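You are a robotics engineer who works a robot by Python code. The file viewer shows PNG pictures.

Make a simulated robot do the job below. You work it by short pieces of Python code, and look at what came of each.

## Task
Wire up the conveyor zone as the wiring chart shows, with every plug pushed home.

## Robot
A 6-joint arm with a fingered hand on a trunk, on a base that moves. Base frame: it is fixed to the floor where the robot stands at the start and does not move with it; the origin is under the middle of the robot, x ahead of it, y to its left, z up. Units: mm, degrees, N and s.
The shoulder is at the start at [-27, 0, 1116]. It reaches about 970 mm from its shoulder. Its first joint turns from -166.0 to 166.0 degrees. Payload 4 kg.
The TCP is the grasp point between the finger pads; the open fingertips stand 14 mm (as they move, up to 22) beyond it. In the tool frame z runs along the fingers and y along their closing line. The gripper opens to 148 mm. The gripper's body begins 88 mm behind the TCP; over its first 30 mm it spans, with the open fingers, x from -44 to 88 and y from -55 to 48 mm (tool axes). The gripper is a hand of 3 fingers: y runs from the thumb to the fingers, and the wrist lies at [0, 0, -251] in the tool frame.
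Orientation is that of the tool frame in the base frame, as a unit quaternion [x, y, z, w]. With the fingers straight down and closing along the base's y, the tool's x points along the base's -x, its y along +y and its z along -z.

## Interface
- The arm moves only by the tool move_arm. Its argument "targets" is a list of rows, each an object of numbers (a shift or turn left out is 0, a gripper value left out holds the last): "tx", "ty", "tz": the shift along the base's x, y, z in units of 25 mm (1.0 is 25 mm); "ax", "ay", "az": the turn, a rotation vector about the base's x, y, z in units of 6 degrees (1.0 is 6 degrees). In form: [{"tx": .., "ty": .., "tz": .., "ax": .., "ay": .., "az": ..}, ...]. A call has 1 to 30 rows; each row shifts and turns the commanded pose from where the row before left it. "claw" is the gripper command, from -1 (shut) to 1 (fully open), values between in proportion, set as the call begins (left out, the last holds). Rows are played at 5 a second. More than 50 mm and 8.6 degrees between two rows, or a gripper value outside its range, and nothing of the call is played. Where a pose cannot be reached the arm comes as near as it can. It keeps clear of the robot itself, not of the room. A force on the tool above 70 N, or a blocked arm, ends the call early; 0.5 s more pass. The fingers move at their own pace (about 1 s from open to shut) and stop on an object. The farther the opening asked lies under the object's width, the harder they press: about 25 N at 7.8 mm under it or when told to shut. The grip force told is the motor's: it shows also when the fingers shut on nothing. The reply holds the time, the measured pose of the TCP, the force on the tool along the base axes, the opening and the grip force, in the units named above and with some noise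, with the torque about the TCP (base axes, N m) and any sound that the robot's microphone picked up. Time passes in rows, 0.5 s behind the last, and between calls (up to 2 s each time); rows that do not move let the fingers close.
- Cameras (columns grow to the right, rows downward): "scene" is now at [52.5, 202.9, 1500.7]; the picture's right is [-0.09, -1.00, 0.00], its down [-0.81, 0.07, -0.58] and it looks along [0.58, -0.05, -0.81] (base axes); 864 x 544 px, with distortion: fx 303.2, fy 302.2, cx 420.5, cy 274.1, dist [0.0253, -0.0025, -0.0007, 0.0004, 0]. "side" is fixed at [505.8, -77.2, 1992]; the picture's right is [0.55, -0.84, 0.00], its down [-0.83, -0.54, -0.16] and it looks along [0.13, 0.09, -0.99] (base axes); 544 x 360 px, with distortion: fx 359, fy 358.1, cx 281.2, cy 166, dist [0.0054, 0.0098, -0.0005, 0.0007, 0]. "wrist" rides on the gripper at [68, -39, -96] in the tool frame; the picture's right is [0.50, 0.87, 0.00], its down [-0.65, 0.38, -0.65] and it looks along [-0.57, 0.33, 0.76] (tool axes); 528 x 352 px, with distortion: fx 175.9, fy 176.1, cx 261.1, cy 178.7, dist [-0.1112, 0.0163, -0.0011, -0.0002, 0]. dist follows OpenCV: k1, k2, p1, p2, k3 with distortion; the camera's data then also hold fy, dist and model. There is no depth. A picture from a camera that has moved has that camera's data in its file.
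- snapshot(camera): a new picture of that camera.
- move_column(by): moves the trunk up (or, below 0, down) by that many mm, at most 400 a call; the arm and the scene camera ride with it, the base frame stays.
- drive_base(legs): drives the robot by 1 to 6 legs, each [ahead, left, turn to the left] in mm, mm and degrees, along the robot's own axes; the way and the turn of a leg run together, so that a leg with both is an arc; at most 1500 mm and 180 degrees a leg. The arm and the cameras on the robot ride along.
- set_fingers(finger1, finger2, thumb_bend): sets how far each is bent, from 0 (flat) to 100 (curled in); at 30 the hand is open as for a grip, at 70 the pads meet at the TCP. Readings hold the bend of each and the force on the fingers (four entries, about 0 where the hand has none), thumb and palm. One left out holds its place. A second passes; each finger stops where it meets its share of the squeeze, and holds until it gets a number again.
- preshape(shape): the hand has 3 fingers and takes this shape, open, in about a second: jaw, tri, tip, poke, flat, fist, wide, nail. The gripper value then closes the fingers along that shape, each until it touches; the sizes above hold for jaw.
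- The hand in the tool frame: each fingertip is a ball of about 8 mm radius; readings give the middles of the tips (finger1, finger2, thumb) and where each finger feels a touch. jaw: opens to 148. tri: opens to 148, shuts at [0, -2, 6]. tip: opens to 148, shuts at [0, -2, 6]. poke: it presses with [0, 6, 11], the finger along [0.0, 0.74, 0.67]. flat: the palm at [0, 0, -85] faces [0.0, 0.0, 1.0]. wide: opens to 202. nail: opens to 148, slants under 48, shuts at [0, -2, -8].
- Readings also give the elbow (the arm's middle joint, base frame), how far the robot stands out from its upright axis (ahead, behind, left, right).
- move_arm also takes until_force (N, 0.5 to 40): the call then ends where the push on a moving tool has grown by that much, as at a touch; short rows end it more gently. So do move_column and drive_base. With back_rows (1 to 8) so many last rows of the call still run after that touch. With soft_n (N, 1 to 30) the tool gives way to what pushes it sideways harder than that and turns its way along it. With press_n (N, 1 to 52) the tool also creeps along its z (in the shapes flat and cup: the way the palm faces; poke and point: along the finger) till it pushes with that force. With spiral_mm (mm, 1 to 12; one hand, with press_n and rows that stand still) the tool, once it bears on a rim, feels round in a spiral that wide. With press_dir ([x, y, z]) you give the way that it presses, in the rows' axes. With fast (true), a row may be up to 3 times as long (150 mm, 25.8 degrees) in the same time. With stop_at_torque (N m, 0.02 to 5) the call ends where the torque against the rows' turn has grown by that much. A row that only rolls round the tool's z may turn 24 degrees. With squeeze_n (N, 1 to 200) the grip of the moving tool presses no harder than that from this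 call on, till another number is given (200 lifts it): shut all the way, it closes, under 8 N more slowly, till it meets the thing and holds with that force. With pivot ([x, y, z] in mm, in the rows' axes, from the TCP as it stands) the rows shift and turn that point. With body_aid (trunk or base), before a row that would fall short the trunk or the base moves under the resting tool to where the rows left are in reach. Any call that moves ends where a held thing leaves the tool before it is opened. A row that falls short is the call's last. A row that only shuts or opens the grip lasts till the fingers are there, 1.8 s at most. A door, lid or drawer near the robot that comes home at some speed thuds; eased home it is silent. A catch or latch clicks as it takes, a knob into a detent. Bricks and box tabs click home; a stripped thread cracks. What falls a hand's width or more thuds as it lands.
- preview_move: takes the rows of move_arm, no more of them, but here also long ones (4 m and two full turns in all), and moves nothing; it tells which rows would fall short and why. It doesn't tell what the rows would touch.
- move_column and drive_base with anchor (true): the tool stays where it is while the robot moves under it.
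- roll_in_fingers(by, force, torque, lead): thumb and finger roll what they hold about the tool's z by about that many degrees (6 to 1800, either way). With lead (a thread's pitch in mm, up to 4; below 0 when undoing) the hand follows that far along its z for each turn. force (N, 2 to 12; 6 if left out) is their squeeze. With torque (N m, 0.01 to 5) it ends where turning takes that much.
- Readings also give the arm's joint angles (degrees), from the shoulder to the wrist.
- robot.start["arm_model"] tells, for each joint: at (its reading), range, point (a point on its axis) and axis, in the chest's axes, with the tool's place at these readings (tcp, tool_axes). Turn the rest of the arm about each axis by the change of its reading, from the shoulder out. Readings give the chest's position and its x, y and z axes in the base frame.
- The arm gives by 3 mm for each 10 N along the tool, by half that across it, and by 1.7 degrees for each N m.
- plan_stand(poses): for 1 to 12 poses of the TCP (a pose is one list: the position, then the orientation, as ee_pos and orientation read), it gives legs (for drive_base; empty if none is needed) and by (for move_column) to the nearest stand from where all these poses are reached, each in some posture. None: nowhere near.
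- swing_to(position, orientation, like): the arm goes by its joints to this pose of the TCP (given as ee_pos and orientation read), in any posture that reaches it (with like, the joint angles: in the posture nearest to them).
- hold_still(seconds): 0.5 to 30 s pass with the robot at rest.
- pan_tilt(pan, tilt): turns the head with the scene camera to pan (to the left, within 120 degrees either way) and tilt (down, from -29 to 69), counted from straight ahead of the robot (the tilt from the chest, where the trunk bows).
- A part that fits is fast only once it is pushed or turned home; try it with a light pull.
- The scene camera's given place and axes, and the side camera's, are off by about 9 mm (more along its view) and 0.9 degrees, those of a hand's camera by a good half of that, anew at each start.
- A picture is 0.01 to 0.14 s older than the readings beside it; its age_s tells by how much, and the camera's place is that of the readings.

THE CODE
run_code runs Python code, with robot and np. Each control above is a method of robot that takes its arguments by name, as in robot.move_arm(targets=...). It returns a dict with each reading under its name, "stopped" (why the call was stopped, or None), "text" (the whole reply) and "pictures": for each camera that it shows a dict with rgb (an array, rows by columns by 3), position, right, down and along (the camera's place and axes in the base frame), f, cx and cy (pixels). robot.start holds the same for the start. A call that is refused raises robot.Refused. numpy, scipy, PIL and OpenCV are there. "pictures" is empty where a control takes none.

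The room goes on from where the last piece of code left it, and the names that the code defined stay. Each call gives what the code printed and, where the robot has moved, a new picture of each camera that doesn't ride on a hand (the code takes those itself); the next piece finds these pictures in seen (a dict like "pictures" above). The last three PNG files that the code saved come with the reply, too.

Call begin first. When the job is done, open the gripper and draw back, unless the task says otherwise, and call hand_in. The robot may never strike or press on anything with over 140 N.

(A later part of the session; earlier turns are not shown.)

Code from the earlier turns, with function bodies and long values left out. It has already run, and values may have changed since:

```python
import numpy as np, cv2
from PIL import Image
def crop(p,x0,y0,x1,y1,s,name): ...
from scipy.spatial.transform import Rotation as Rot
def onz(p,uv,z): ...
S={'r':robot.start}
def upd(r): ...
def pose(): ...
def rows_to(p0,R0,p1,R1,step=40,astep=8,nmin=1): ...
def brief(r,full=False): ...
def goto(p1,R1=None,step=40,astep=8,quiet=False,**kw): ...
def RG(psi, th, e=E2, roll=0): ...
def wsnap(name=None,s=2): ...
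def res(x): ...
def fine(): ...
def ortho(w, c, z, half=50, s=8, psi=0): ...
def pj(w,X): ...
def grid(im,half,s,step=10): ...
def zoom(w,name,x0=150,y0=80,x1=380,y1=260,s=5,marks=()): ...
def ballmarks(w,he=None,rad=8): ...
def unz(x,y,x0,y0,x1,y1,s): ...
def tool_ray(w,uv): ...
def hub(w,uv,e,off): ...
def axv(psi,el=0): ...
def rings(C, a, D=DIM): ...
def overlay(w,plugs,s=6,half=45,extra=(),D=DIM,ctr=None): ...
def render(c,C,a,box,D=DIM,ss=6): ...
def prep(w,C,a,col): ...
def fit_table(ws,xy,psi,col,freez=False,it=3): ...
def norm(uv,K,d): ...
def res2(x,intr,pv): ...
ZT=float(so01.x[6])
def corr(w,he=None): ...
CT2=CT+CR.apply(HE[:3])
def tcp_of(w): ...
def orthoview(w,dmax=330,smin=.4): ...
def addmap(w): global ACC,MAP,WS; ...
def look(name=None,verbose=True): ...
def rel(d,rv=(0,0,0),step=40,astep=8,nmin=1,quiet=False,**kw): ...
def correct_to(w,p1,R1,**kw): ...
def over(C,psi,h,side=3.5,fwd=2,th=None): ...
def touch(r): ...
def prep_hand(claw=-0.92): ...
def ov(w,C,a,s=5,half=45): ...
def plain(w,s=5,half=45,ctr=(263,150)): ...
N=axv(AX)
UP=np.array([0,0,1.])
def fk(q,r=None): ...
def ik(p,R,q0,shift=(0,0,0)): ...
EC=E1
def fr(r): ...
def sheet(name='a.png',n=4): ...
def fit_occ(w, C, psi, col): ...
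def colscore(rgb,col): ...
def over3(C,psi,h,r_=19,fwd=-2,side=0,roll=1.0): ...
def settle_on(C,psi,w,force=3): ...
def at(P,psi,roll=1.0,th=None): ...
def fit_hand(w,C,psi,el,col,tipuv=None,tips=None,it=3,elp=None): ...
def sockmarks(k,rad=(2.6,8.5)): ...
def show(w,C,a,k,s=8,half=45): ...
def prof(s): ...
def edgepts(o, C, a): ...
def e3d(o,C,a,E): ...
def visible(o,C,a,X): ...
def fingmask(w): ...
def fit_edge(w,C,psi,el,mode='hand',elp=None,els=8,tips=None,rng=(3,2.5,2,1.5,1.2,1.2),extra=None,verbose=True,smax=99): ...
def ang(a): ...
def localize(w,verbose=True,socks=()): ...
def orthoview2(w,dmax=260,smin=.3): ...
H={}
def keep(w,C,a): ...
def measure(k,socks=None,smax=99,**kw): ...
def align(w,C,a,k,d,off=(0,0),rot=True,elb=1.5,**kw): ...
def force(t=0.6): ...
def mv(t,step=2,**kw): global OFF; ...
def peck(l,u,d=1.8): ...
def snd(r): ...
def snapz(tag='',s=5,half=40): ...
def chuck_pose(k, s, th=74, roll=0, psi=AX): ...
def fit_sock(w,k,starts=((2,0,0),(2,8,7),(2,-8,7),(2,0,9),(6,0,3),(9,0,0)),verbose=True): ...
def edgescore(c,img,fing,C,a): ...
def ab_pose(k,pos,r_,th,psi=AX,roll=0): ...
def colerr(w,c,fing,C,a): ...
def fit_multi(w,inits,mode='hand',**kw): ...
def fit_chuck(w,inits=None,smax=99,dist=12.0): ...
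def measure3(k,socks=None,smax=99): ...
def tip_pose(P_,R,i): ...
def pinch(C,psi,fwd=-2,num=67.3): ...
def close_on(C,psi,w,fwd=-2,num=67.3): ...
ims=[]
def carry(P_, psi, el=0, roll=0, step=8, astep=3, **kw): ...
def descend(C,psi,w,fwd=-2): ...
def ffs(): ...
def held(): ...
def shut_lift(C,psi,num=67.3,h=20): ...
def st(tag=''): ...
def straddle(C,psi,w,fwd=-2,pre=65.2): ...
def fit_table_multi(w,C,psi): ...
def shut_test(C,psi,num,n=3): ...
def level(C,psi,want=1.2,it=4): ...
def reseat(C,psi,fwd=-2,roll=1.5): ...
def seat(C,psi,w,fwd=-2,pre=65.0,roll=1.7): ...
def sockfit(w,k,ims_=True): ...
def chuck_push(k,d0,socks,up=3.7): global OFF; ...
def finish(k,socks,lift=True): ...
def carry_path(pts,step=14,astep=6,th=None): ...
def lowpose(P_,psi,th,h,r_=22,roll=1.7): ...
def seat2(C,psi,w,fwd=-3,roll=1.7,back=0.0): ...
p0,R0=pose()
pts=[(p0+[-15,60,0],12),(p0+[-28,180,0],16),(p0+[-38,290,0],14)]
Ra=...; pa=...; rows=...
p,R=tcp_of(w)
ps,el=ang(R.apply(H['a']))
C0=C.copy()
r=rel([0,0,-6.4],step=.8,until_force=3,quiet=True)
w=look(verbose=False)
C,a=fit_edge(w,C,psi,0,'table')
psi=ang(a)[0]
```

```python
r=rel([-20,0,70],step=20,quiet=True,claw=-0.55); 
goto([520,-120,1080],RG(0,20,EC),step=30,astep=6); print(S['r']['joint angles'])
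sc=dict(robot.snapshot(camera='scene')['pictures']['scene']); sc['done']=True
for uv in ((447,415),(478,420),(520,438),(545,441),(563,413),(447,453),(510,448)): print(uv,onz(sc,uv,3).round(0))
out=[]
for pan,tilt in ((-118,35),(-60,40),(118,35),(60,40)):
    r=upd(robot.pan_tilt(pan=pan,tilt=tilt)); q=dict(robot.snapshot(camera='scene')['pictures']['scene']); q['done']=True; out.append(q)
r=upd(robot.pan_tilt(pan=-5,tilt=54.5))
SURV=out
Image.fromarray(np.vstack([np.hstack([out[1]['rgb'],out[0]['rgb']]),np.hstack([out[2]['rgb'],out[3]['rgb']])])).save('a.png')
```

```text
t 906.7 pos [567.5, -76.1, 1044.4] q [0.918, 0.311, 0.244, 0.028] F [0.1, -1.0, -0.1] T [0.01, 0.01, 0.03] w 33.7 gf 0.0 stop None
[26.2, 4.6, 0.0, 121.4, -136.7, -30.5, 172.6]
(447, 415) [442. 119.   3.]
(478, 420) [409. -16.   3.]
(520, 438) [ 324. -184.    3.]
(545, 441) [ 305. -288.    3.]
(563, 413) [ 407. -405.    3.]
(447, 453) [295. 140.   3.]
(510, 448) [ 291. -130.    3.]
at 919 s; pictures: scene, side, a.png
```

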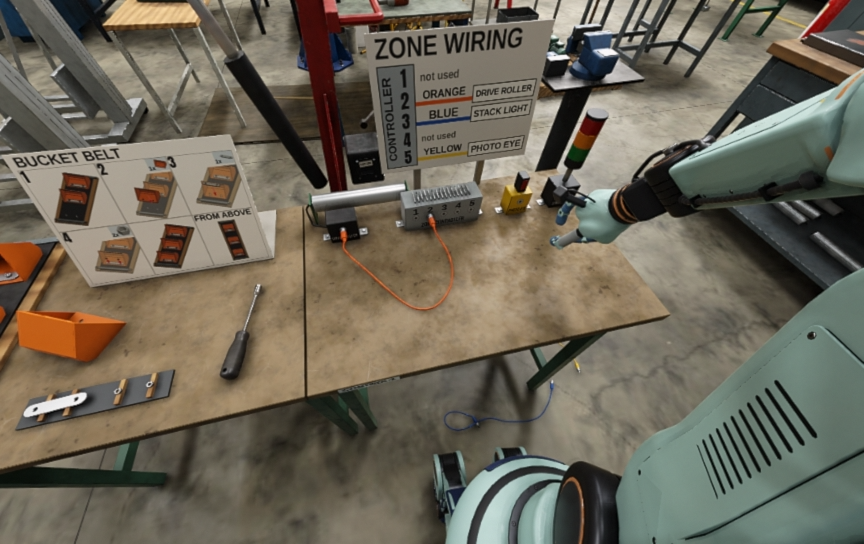

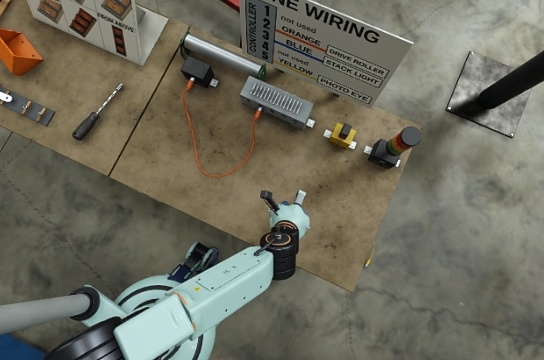

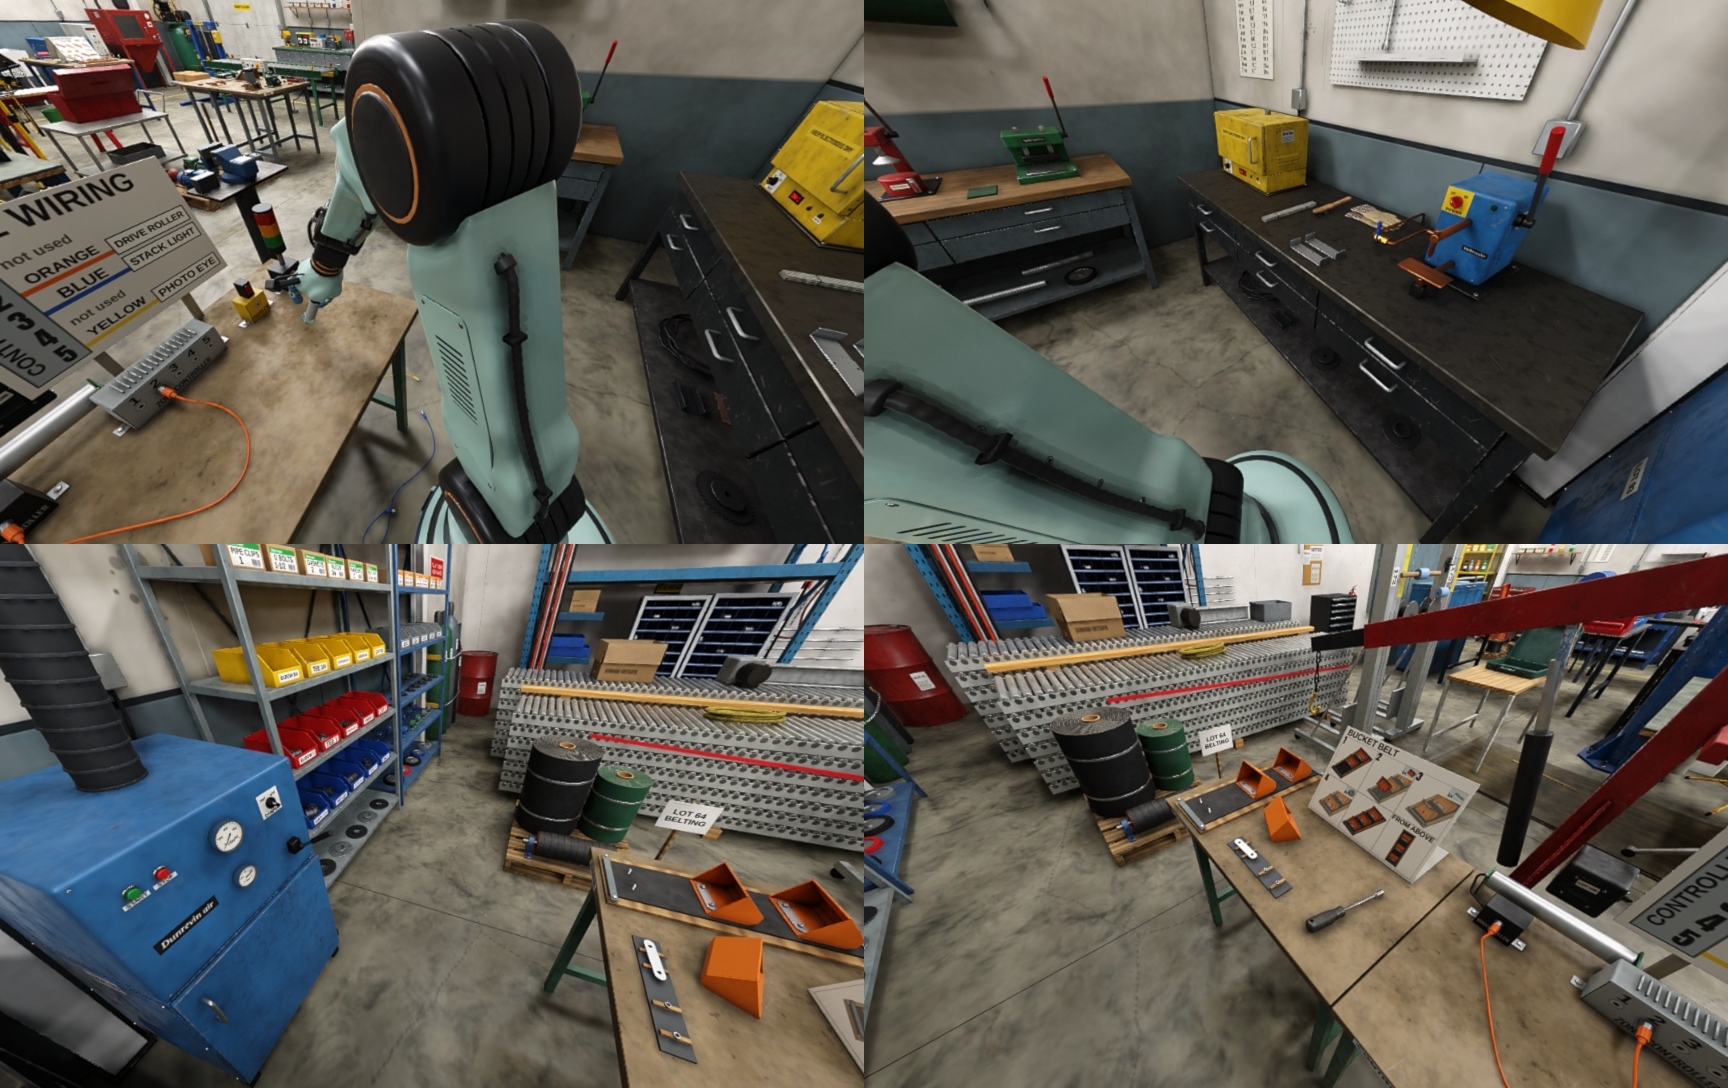

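```python
q0=dict(seen['scene']); q0['done']=True
def floormap(q,z=0,x0=1300,y0=1300,s=0.33,n=(760,1000)):
    X=x0-(np.arange(n[0])+.5)/s; Y=y0-(np.arange(n[1])+.5)/s
    G=np.dstack([np.repeat(X[:,None],n[1],1),np.repeat(Y[None],n[0],0),np.full(n,z)]).reshape(-1,3)
    dd=(G-q['position'])@np.array(q['along']); ok=dd>0.45*np.linalg.norm(G-q['position'],axis=1)
    uv=pj(q,G); uv[~ok]=-10; uv=uv.reshape(*n,2).astype(np.float32)
    im=cv2.remap(q['rgb'],uv[...,0],uv[...,1],cv2.INTER_LINEAR)
    for x in range(-1000,1301,250):
        for y in range(-1500,1301,250):
            cv2.circle(im,(int((y0-y)*s),int((x0-x)*s)),2,(255,0,255) if x or y else (0,255,0),-1)
        cv2.putText(im,str(x),(0,int((x0-x)*s)+4),0,.4,(255,255,0))
    for y in range(-1500,1301,250): cv2.putText(im,str(y),(int((y0-y)*s)-15,12),0,.4,(255,255,0))
    return im
ms=[floormap(q) for q in (q0,SURV[1],SURV[0],SURV[2])]
Image.fromarray(np.vstack([np.hstack(ms[:2]),np.hstack(ms[2:])])).save('a.png')
for z in (850,900): print(z,onz(SURV[0],(314,180),z).round(0),onz(SURV[0],(691,458),z).round(0),onz(SURV[1],(680,173),z).round(0))
print(onz(SURV[1],(617,298),0).round(0),onz(SURV[2],(228,536),0).round(0),onz(SURV[2],(335,411),0).round(0))
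for uv in ((552,385),(476,421),(578,366)): print(onz(q0,uv,7).round(0))
print(robot.start['text'][:1500])
crop(q0,420,330,620,470,7,'b.png')
```

```text
850 [ -291. -2028.   850.] [-589.  176.  850.] [ -272. -1990.   850.]
900 [ -266. -1865.   900.] [-543.  176.  900.] [ -241. -1828.   900.]
[ -290. -1852.     0.] [-802.  359.    0.] [-781.  946.    0.]
[ 530. -396.    7.]
[405.  -6.   7.]
[ 609. -555.    7.]
time_s: 0.0
ee_pos: [265.6, -320.2, 1212.2]
orientation: [0.0, 1.0, 0.0, 0.0]
contact_force: [-0.5, 0.1, -0.2]
torque: [0.01, 0.0, -0.05]
gripper_width: 148.1
gripper_force: 0.0
shape: jaw
bend: [30.0, 30.0, 30.0]
finger forces: [0.0, 0.0, 0.0, 0.0, 0.0, 0.1]
fingertips: [[71.2, 40.4, 6.2], [-70.5, 41.2, 5.9], [-0.2, -81.5, 5.1]]
joint angles: [53.1, 2.3, 0.0, 91.8, 6.6, 81.1, -143.8]
elbow: [59.3, -42.3, 1479.3]
trunk travel left (down, up): [-267.0, 50.0]
robot x, y, heading: [3.6, 0.5, -0.0]
stands out: [348.0, 284.0, 341.0, 411.0]
chest position: [-57.0, 0.1, 1121.0]
chest axes: [[0.9901, 0.0, -0.1405], [0.0, 1.0, 0.0], [0.1405, 0.0, 0.9901]]
head pan, tilt: [-5.0, 54.5]
at 919 s; pictures: a.png, b.png
```

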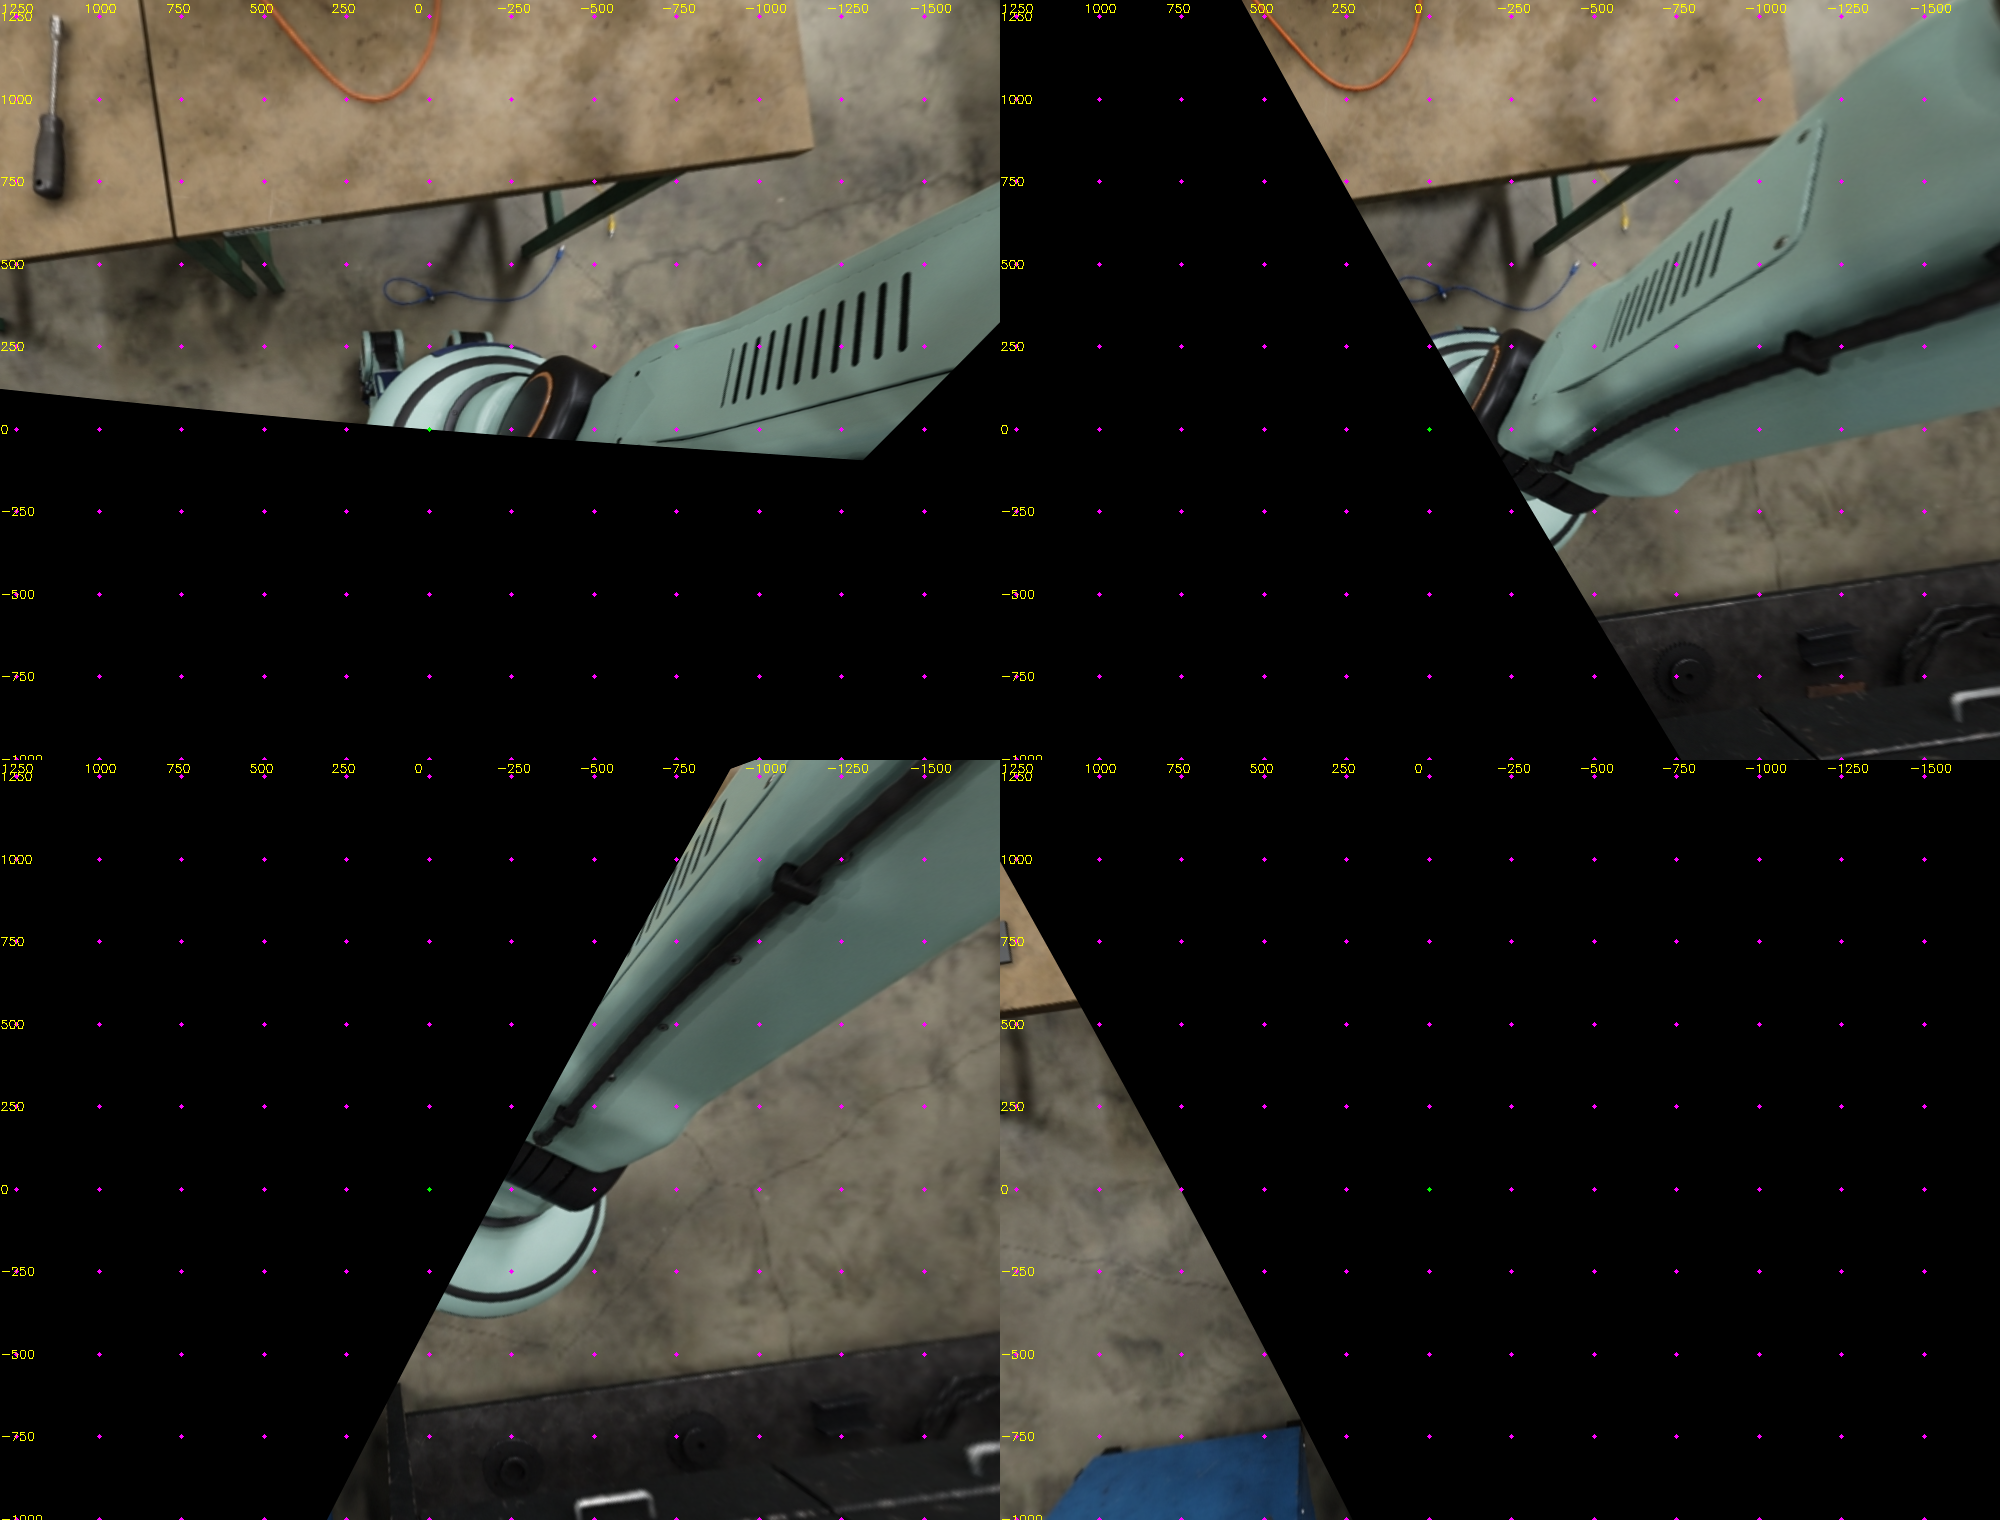

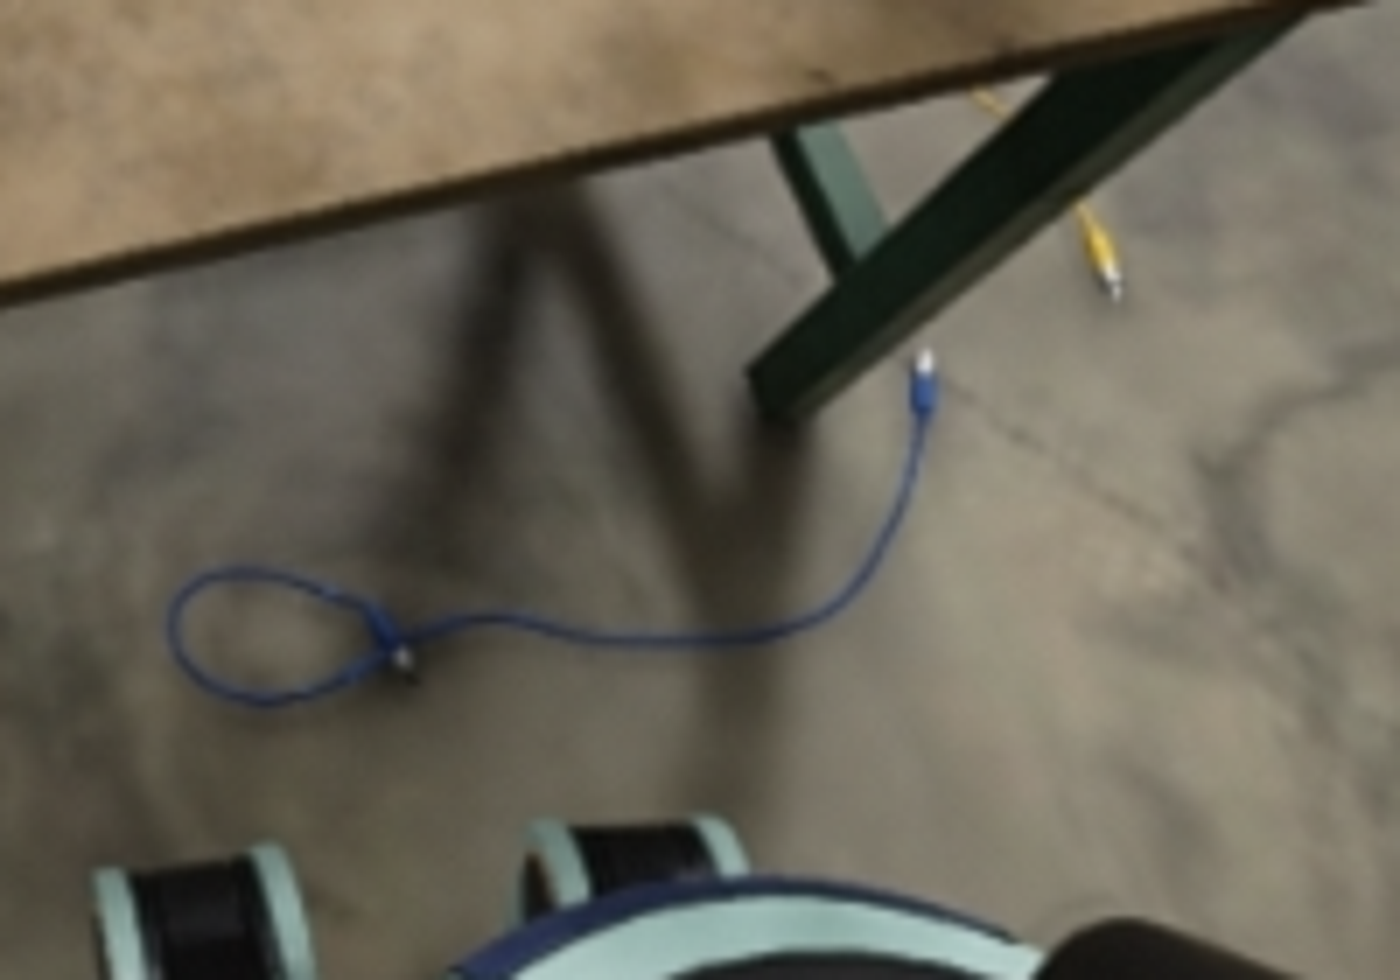

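```python
for P_ in ([530,-396,12],[405,-6,12],[609,-555,12]):
    for ps,th in ((0,0),(0,50)):
        try:
            t=robot.plan_stand(poses=[list(map(float,P_))+RG(ps,th,EC).as_quat().tolist()]); print(P_,ps,th,t['text'])
        except Exception as e: print(e)
```

```text
[530, -396, 12] 0 0 legs: None
by: None
[530, -396, 12] 0 50 legs: None
by: None
[405, -6, 12] 0 0 legs: None
by: None
[405, -6, 12] 0 50 legs: None
by: None
[609, -555, 12] 0 0 legs: None
by: None
[609, -555, 12] 0 50 legs: None
by: None
at 921 s; pictures: scene, side
```

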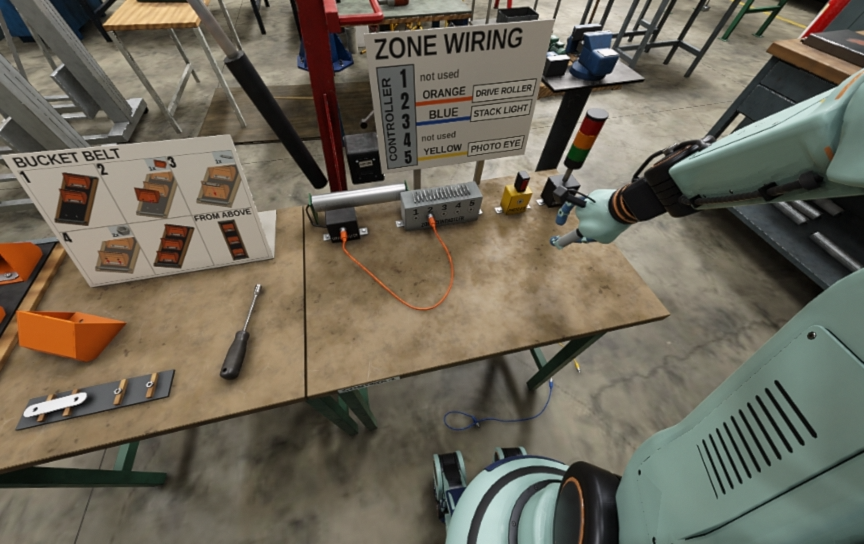

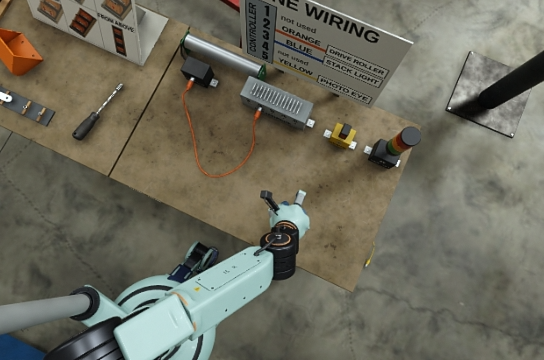

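```python
def can(P_,R):
    t=robot.plan_stand(poses=[list(map(float,P_))+R.as_quat().tolist()]); return t
for ps,th in ((0,0),(90,0),(0,15),(180,15),(0,35)):
    for z in (300,200,150,100,70,50,35,20):
        t=can([600,59,z],RG(ps,th,EC))
        print(ps,th,z,t['text'].replace('\n',' '))
        if t.get('legs') is None: break
```

```text
0 0 300 legs: [[75.0, 0.0, 0.0]] by: -200.0
0 0 200 legs: [[150.0, 0.0, 0.0]] by: -200.0
0 0 150 legs: [[225.0, -75.0, 0.0]] by: -200.0
0 0 100 legs: [[150.0, 0.0, 0.0]] by: -200.0
0 0 70 legs: None by: None
90 0 300 legs: [[75.0, 0.0, 0.0]] by: -200.0
90 0 200 legs: [[150.0, 0.0, 0.0]] by: -200.0
90 0 150 legs: [[225.0, -75.0, 0.0]] by: -200.0
90 0 100 legs: [[150.0, 0.0, 0.0]] by: -200.0
90 0 70 legs: None by: None
0 15 300 legs: [] by: -200.0
0 15 200 legs: [[150.0, 0.0, 0.0]] by: -200.0
0 15 150 legs: [[150.0, 0.0, 0.0]] by: -200.0
0 15 100 legs: [[150.0, 0.0, 0.0]] by: -200.0
0 15 70 legs: [[150.0, 0.0, 0.0]] by: -200.0
0 15 50 legs: [[150.0, 0.0, 0.0]] by: -200.0
0 15 35 legs: None by: None
180 15 300 legs: [[150.0, 0.0, 0.0]] by: -200.0
180 15 200 legs: [[225.0, -75.0, 0.0]] by: -200.0
180 15 150 legs: [[225.0, -75.0, 0.0]] by: -200.0
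180 15 100 legs: [[900.0, 0.0, 0.0], [0.0, 0.0, -90.0]] by: -200.0
180 15 70 legs: None by: None
0 35 300 legs: [] by: -200.0
0 35 200 legs: [[75.0, 0.0, 0.0]] by: -200.0
0 35 150 legs: [[150.0, 0.0, 0.0]] by: -200.0
0 35 100 legs: [[75.0, 0.0, 0.0]] by: -200.0
0 35 70 legs: None by: None
at 921 s; pictures: scene, side
```

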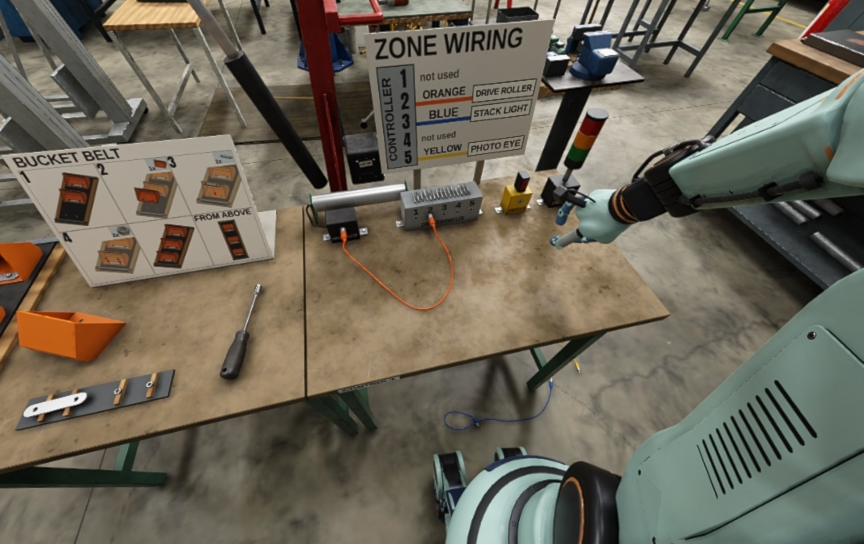

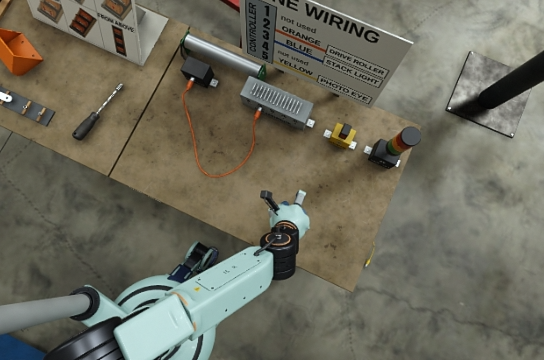

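```python
R_=RG(0,50,EC); P_=np.array([600,59,1020.])
q,res=ik(P_,R_,[0,20,0,125,0,-35,65]); print(q.round(1),res)
r=upd(robot.swing_to(position=P_.tolist(),orientation=R_.as_quat().tolist(),like=q.tolist())); brief(r); print(r['joint angles'],r['stands out'])
r=upd(robot.drive_base(legs=[[-150,0,0],[100,-850,0]])); print(r['text'])
r=upd(robot.pan_tilt(pan=10,tilt=56))
```

```text
[  0.4   5.3   0.  139.7  -0.8 -23.1  60.6] 1.997195074847638e-13
t 924.0 pos [600.1, 58.6, 1021.3] q [0.874, 0.234, 0.411, 0.109] F [-0.4, 0.7, 0.4] T [-0.03, 0.01, 0.0] w 33.7 gf 0.0 stop None
[0.4, 5.3, 0.0, 139.9, -1.2, -23.6, 61.0] [510.0, 284.0, 340.0, 260.0]
time_s: 932.8
ee_pos: [552.6, -785.1, 1018.6]
orientation: [0.875, 0.236, 0.409, 0.107]
contact_force: [-0.2, 1.1, 0.0]
torque: [-0.02, -0.02, 0.01]
gripper_width: 33.7
gripper_force: 0.0
shape: tri
bend: [61.0, 61.0, 61.0]
finger forces: [0.1, 0.1, 0.0, 0.0, 0.0, 0.0]
fingertips: [[21.4, 12.0, 5.9], [-21.1, 11.6, 6.4], [0.4, -25.2, 5.9]]
joint angles: [0.4, 5.3, 0.0, 139.7, -1.2, -23.0, 61.0]
elbow: [168.2, -787.6, 1472.4]
trunk travel left (down, up): [-267.0, 50.0]
robot x, y, heading: [73.6, -789.9, 0.3]
stands out: [511.0, 284.0, 341.0, 260.0]
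chest position: [16.5, -786.4, 1119.9]
chest axes: [[0.9901, 0.0042, -0.1404], [-0.0043, 1.0, -0.0003], [0.1404, 0.0009, 0.9901]]
head pan, tilt: [-5.0, 54.5]
at 934 s; pictures: scene, side
```

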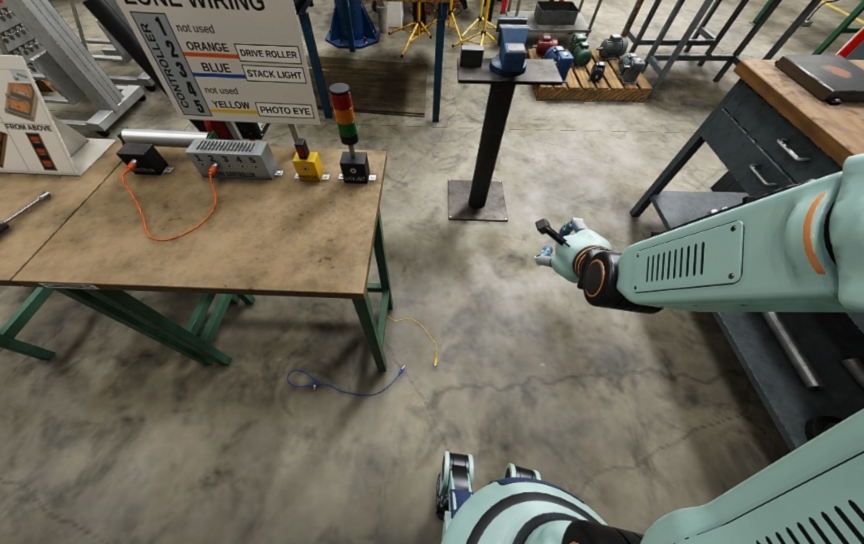

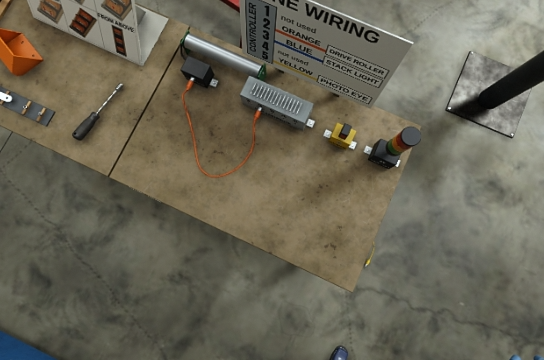

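```python
q1=dict(seen['scene']); q1['done']=True
for uv in ((436,360),(437,348),(415,320),(390,317),(403,369),(315,385),(383,369)): print(uv,onz(q1,uv,6).round(0))
crop(q1,270,280,470,410,7,'b.png')
r=upd(robot.move_column(by=-267)); print(r['text'])
```

```text
(436, 360) [ 619. -552.    6.]
(437, 348) [ 681. -548.    6.]
(415, 320) [ 815. -408.    6.]
(390, 317) [ 809. -271.    6.]
(403, 369) [ 547. -400.    6.]
(315, 385) [400.  -5.   6.]
(383, 369) [ 529. -303.    6.]
time_s: 937.7
ee_pos: [552.2, -785.4, 753.6]
orientation: [0.876, 0.237, 0.408, 0.106]
contact_force: [0.2, -0.6, 0.3]
torque: [-0.02, 0.03, 0.02]
gripper_width: 33.7
gripper_force: 0.0
shape: tri
bend: [61.0, 61.0, 61.0]
finger forces: [0.0, 0.0, 0.1, 0.1, 0.1, 0.1]
fingertips: [[21.4, 12.0, 5.9], [-21.1, 11.6, 6.4], [0.4, -25.2, 5.9]]
joint angles: [0.4, -2.2, 0.0, 142.2, -1.3, -23.8, 61.1]
elbow: [176.3, -787.4, 1207.7]
trunk travel left (down, up): [0.0, 317.0]
robot x, y, heading: [73.6, -790.0, 0.3]
stands out: [511.0, 307.0, 338.0, 260.0]
chest position: [31.5, -785.9, 857.8]
chest axes: [[0.9702, 0.0042, -0.2421], [-0.0043, 1.0, 0.0], [0.2421, 0.0011, 0.9702]]
head pan, tilt: [9.9, 55.9]
at 938 s; pictures: scene, side, b.png
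```

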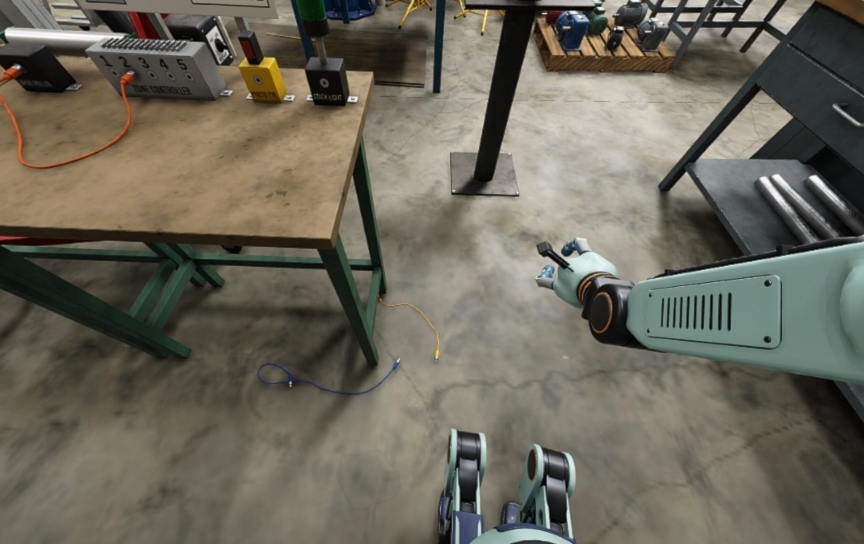

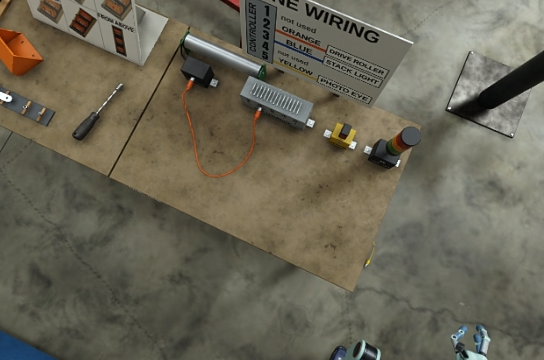

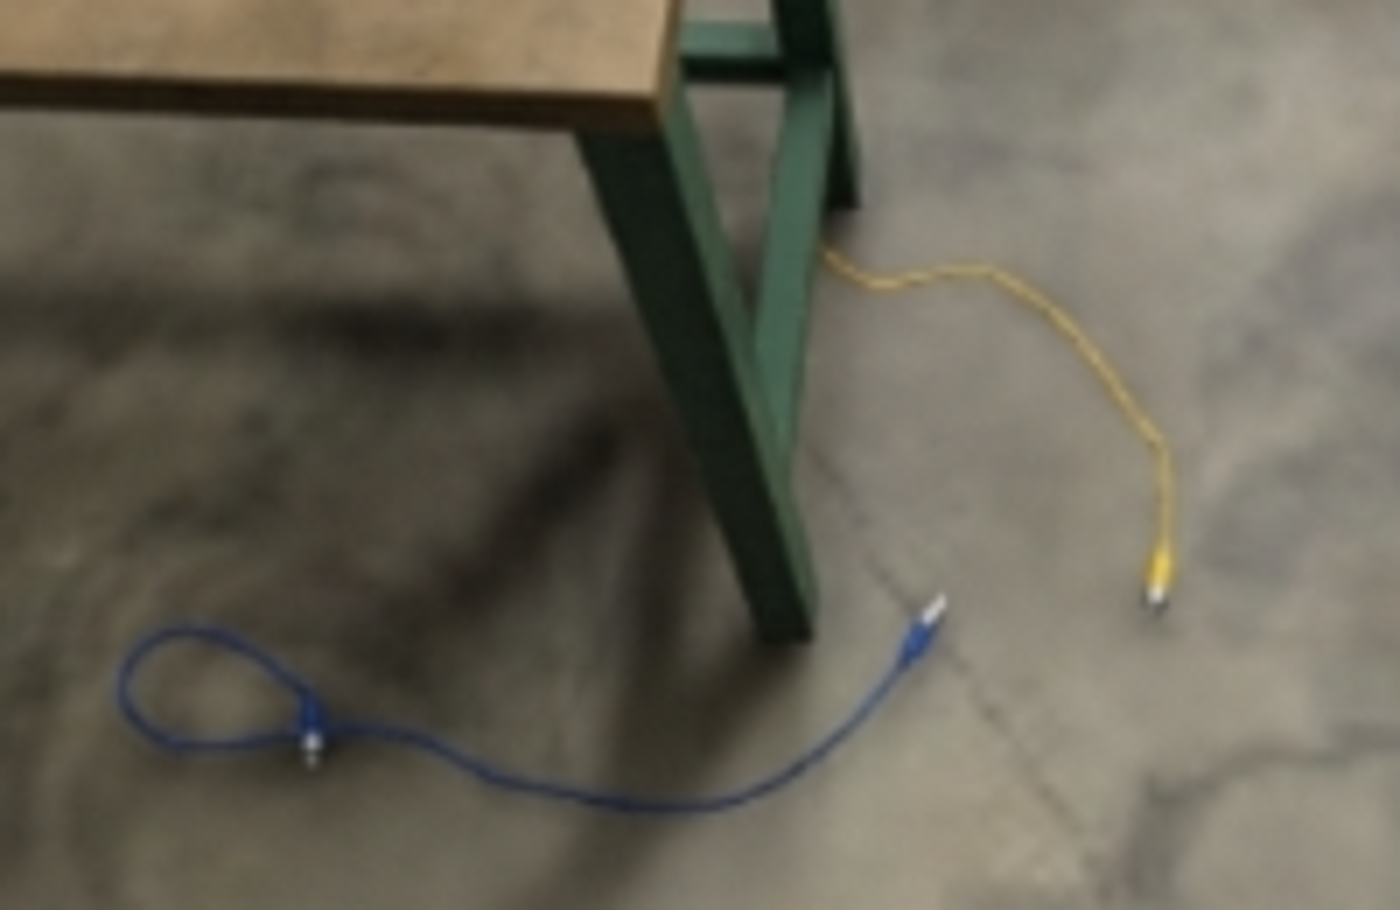

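```python
bx,by_,bh=S['r']['robot x, y, heading']
for th in (0,10,20,30,40):
    for d in (280,320,360,400,440,480,520,560):
        R_=RG(0,th,EC); P_=np.array([bx+d,by_,10.])+[0,0,5*np.sin(np.radians(th))]
        q,res=ik(P_,R_,[0,110,0,50,0,-20,60])
        if res<1: print(th,d,q.round(0))
p0,R0=pose()
for d,th,z in ((400,0,10),(360,0,10),(330,0,10),(440,15,12),(480,30,14),(400,0,-5)):
    R_=RG(0,th,EC); mid=np.array([bx+480,by_,300.]); Rm=RG(0,25,EC)
    t=robot.preview_move(targets=rows_to(p0,R0,mid,Rm,100,20)+rows_to(mid,Rm,[bx+d,by_,z],R_,60,20))['text']; print(d,th,z,t[:420])
```

```text
0 280 [  1. 110.   0.  61.  -2.  -5.  61.]
0 320 [  1. 111.   0.  53.   6.   2.  54.]
0 360 [  1. 113.   0.  43.   1.  10.  59.]
0 400 [  1. 120.   0.  24.   0.  23.  59.]
10 280 [  1. 111.   0.  67.  -1. -22.  60.]
10 320 [  1. 111.   0.  61.  -1. -16.  60.]
10 360 [  1. 111.   0.  53.  -2.  -9.  61.]
10 400 [  1. 114.   0.  43. -51.  -0. 111.]
10 440 [  1. 120.   0.  23.   1.  13.  59.]
20 280 [  1. 114.   0.  69.  -1. -37.  60.]
20 320 [  1. 113.   0.  64.  -1. -31.  60.]
20 360 [  1. 113.   0.  57.  -1. -24.  60.]
20 400 [  1. 114.   0.  49.  -1. -17.  61.]
20 440 [  1. 117.   0.  37.  -2.  -8.  62.]
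30 280 [  1. 119.   0.  67.  -1. -50.  60.]
30 320 [  1. 117.   0.  63.  -1. -44.  60.]
30 360 [  1. 117.   0.  57.  -1. -38.  60.]
30 400 [  1. 117.   0.  50.  -1. -31.  60.]
30 440 [  1. 119.   0.  40.  -1. -23.  61.]
30 480 [  1. 125.   0.  21.  -2. -10.  62.]
40 280 [  1. 125.   0.  61.  -1. -60.  60.]
40 320 [  1. 123.   0.  58.  -1. -55.  60.]
40 360 [  1. 123.   0.  53.  -1. -49.  60.]
40 400 [  1. 123.   0.  46.  -1. -43.  60.]
40 440 [  1. 124.   0.  36.  -1. -34.  60.]
400 0 10 every row is in reach
fingertips at the last pose, as now bent (base frame): [[498.0, -790.0, 4.0], [462.0, -811.0, 4.0], [462.0, -769.0, 4.0]]
360 0 10 every row is in reach
fingertips at the last pose, as now bent (base frame): [[458.0, -790.0, 4.0], [422.0, -811.0, 4.0], [421.0, -769.0, 4.0]]
330 0 10 every row is in reach
fingertips at the last pose, as now bent (base frame): [[428.0, -790.0, 4.0], [392.0, -811.0, 4.0], [391.0, -769.0, 4.0]]
440 15 12 every row is in reach
fingertips at the last pose, as now bent (base frame): [[539.0, -790.0, 12.0], [504.0, -811.0, 3.0], [503.0, -769.0, 3.0]]
480 30 14 would fall short: row 10 (row 10: joint 2 at its end (1 is at the shoulder); short by 12.0 mm and 0.0 degrees; no clear posture reaches the last pose from here; with body_aid the robot looks for a place from which the rows are in reach)
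fingertips at the last pose, as now bent (base frame): [[578.0, -790.0, 21.0], [546.0, -811.0, 2.0], [546.0, -769.0, 2.0]]
400 0 -5 would fall short: row 11 (row 11: joint 2 at its end (1 is at the shoulder); short by 16.0 mm and 1.0 degrees; no clear posture reaches the last pose from here; with body_aid the robot looks for a place from which the rows are in reach)
fingertips at the last pose, as now bent (base frame): [[498.0, -790.0, -11.0], [462.0, -811.0, -11.0], [462.0, -769.0, -11.0]]
at 938 s; pictures: scene, side
```

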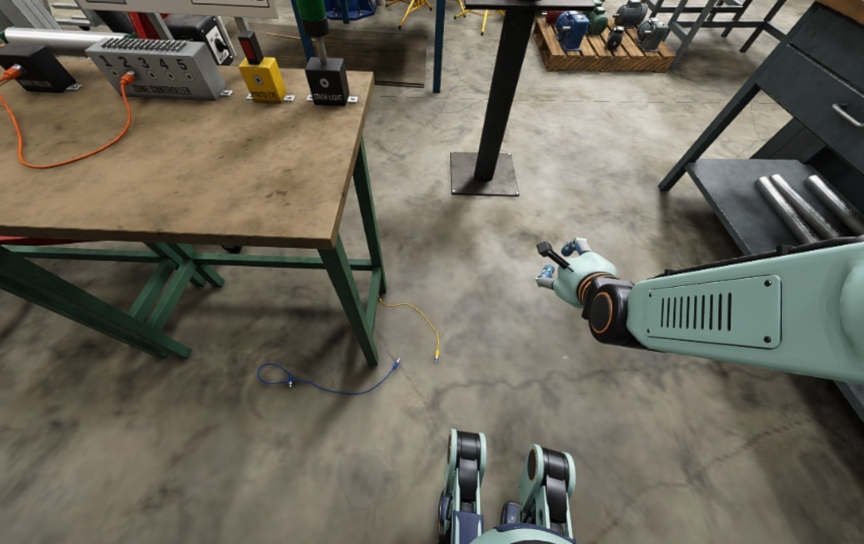

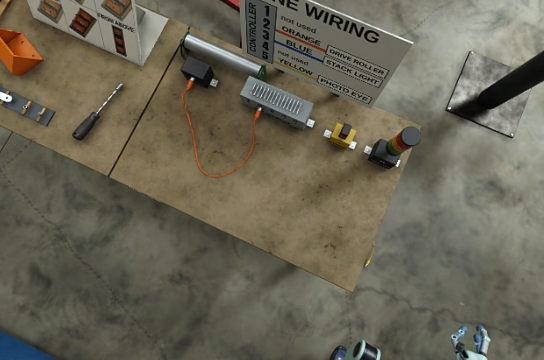

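```python
ZB=861.03
EX=np.array([1.,0,0])
def drive_to(x,y,h,**kw):
    bx,by_,bh=S['r']['robot x, y, heading']; d=Rot.from_euler('z',-bh,degrees=True).apply([x-bx,y-by_,0]); dh=(h-bh+180)%360-180
    legs=[]
    if np.linalg.norm(d)>3: legs.append([float(d[0]),float(d[1]),0])
    if abs(dh)>.7: legs.append([0,0,float(dh)])
    r=upd(robot.drive_base(legs=legs,**kw)); print('base',r['robot x, y, heading'],r['stopped'],r.get('heard')); return r
def lookf(name=None):
    w=wsnap(); c0=corr(w); R0=Rot.from_quat(w['q']); dp=w['ee']+R0.apply(CT2)-c0['position']; w['e']=np.r_[dp*.42,0,0,0]
    if name: Image.fromarray(w['rgb'][::-1,::-1]).resize((1056,704),Image.BICUBIC).save(name)
    return w
drive_to(258,-649,15)
bx,by_,bh=S['r']['robot x, y, heading']
for ps in (15,100,185,-70,-175):
    q,res=ik(np.array([619,-560,14.]),RG(ps,0,EX),[0,113,0,43,0,10,((29 if 0 else 89)-(ps-15)+180)%360-180]); print(ps,q.round(0),round(res,2))
p0,R0=pose(); mid=np.array([bx,by_,0])+axv(bh)*470+UP*330; Rm=RG(bh,20,EC)
rows=rows_to(p0,R0,mid,Rm,40,6); t=robot.preview_move(targets=rows)['text']; print(t[:300])
if t.startswith('every'): r=goto(mid,Rm,step=40,astep=6); print(r['joint angles'])
w=lookf('b.png')
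```

```text
base [257.0, -646.5, 14.6] None None
15 [  1. 113.   0.  41.   1.  12.  88.] 0.0
100 [  1. 113.   0.  41.   1.  12.   3.] 0.0
185 [  1. 113.   0.  42.   1.  12. -82.] 0.0
-70 [  1. 113.   0.  42.   1.  12. 173.] 0.0
-175 [  1. 113.   0.  42.   1.  12. -82.] 0.0
every row is in reach
fingertips at the last pose, as now bent (base frame): [[736.0, -523.0, 332.0], [708.0, -552.0, 320.0], [697.0, -511.0, 320.0]]
t 943.2 pos [712.4, -528.9, 330.1] q [0.91, 0.377, 0.174, 0.025] F [0.7, -0.2, -0.1] T [0.02, -0.01, 0.04] w 33.7 gf 0.0 stop None
[0.3, 60.7, 0.0, 107.8, 0.1, -22.8, 59.6]
at 944 s; pictures: scene, side, b.png
```

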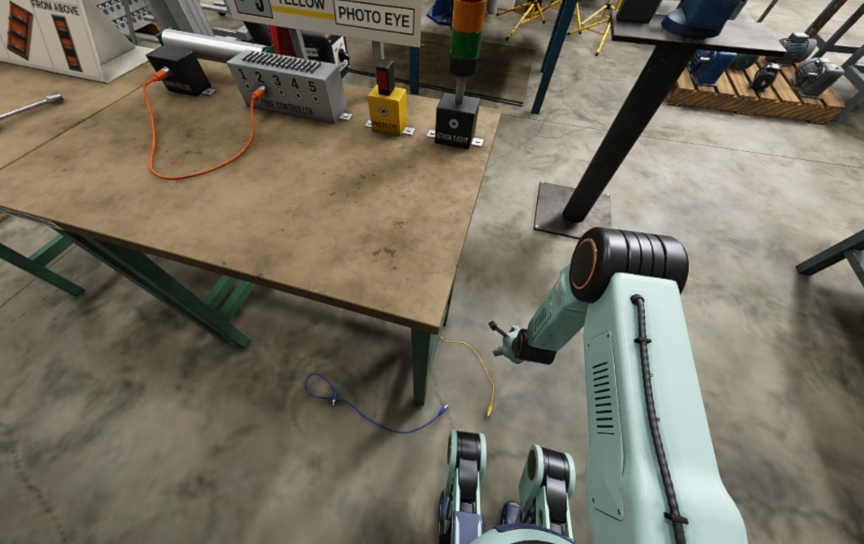

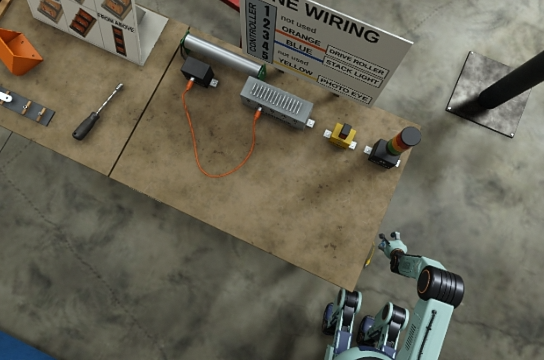

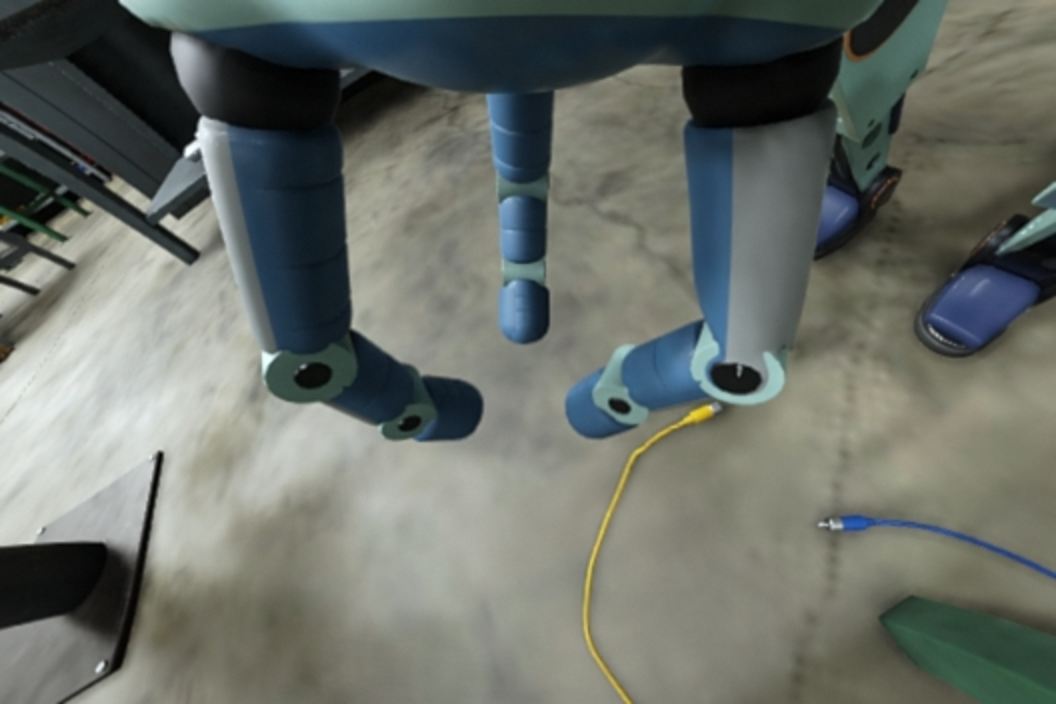

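```python
ZT=0.0; COL='yellow'; ims.clear()
c=corr(w); P0=onz(c,(175.5,145),7.3); P1=onz(c,(527-683/2,351-422/2),7.3); psi=np.degrees(np.arctan2(*(P0-P1)[[1,0]])); print(P0,psi)
def vpose(C,psi,z,fwd=0,side=10):
    R=RG(psi,0,EX); return np.array([C[0],C[1],z])+axv(psi)*fwd-axv(psi+90)*side,R
P_,R_=vpose(P0,psi,105)
q,res=ik(P_,R_,[0,100,0,60,0,10,-82]); print(q.round(1),res)
r=upd(robot.swing_to(position=P_.tolist(),orientation=R_.as_quat().tolist(),like=q.tolist())); brief(r); print(r['joint angles'])
w=lookf('b.png')
Image.fromarray(grid(ortho(w,P0,7,80,4,0),80,4,10)).save('a.png')
```

```text
[ 582.54 -570.64    7.3 ] -176.62087067439373
[  0.1  93.3   0.   78.9  -0.1  -6.1 -78.5] 4.746714170843405e-13
t 946.7 pos [582.6, -559.9, 104.2] q [-0.029, 1.0, 0.0, -0.001] F [0.7, 0.6, -0.2] T [-0.01, -0.02, 0.02] w 33.7 gf 0.0 stop None
[0.0, 93.3, 0.0, 78.9, 0.2, -6.1, -78.9]
at 947 s; pictures: scene, side, b.png, a.png
```

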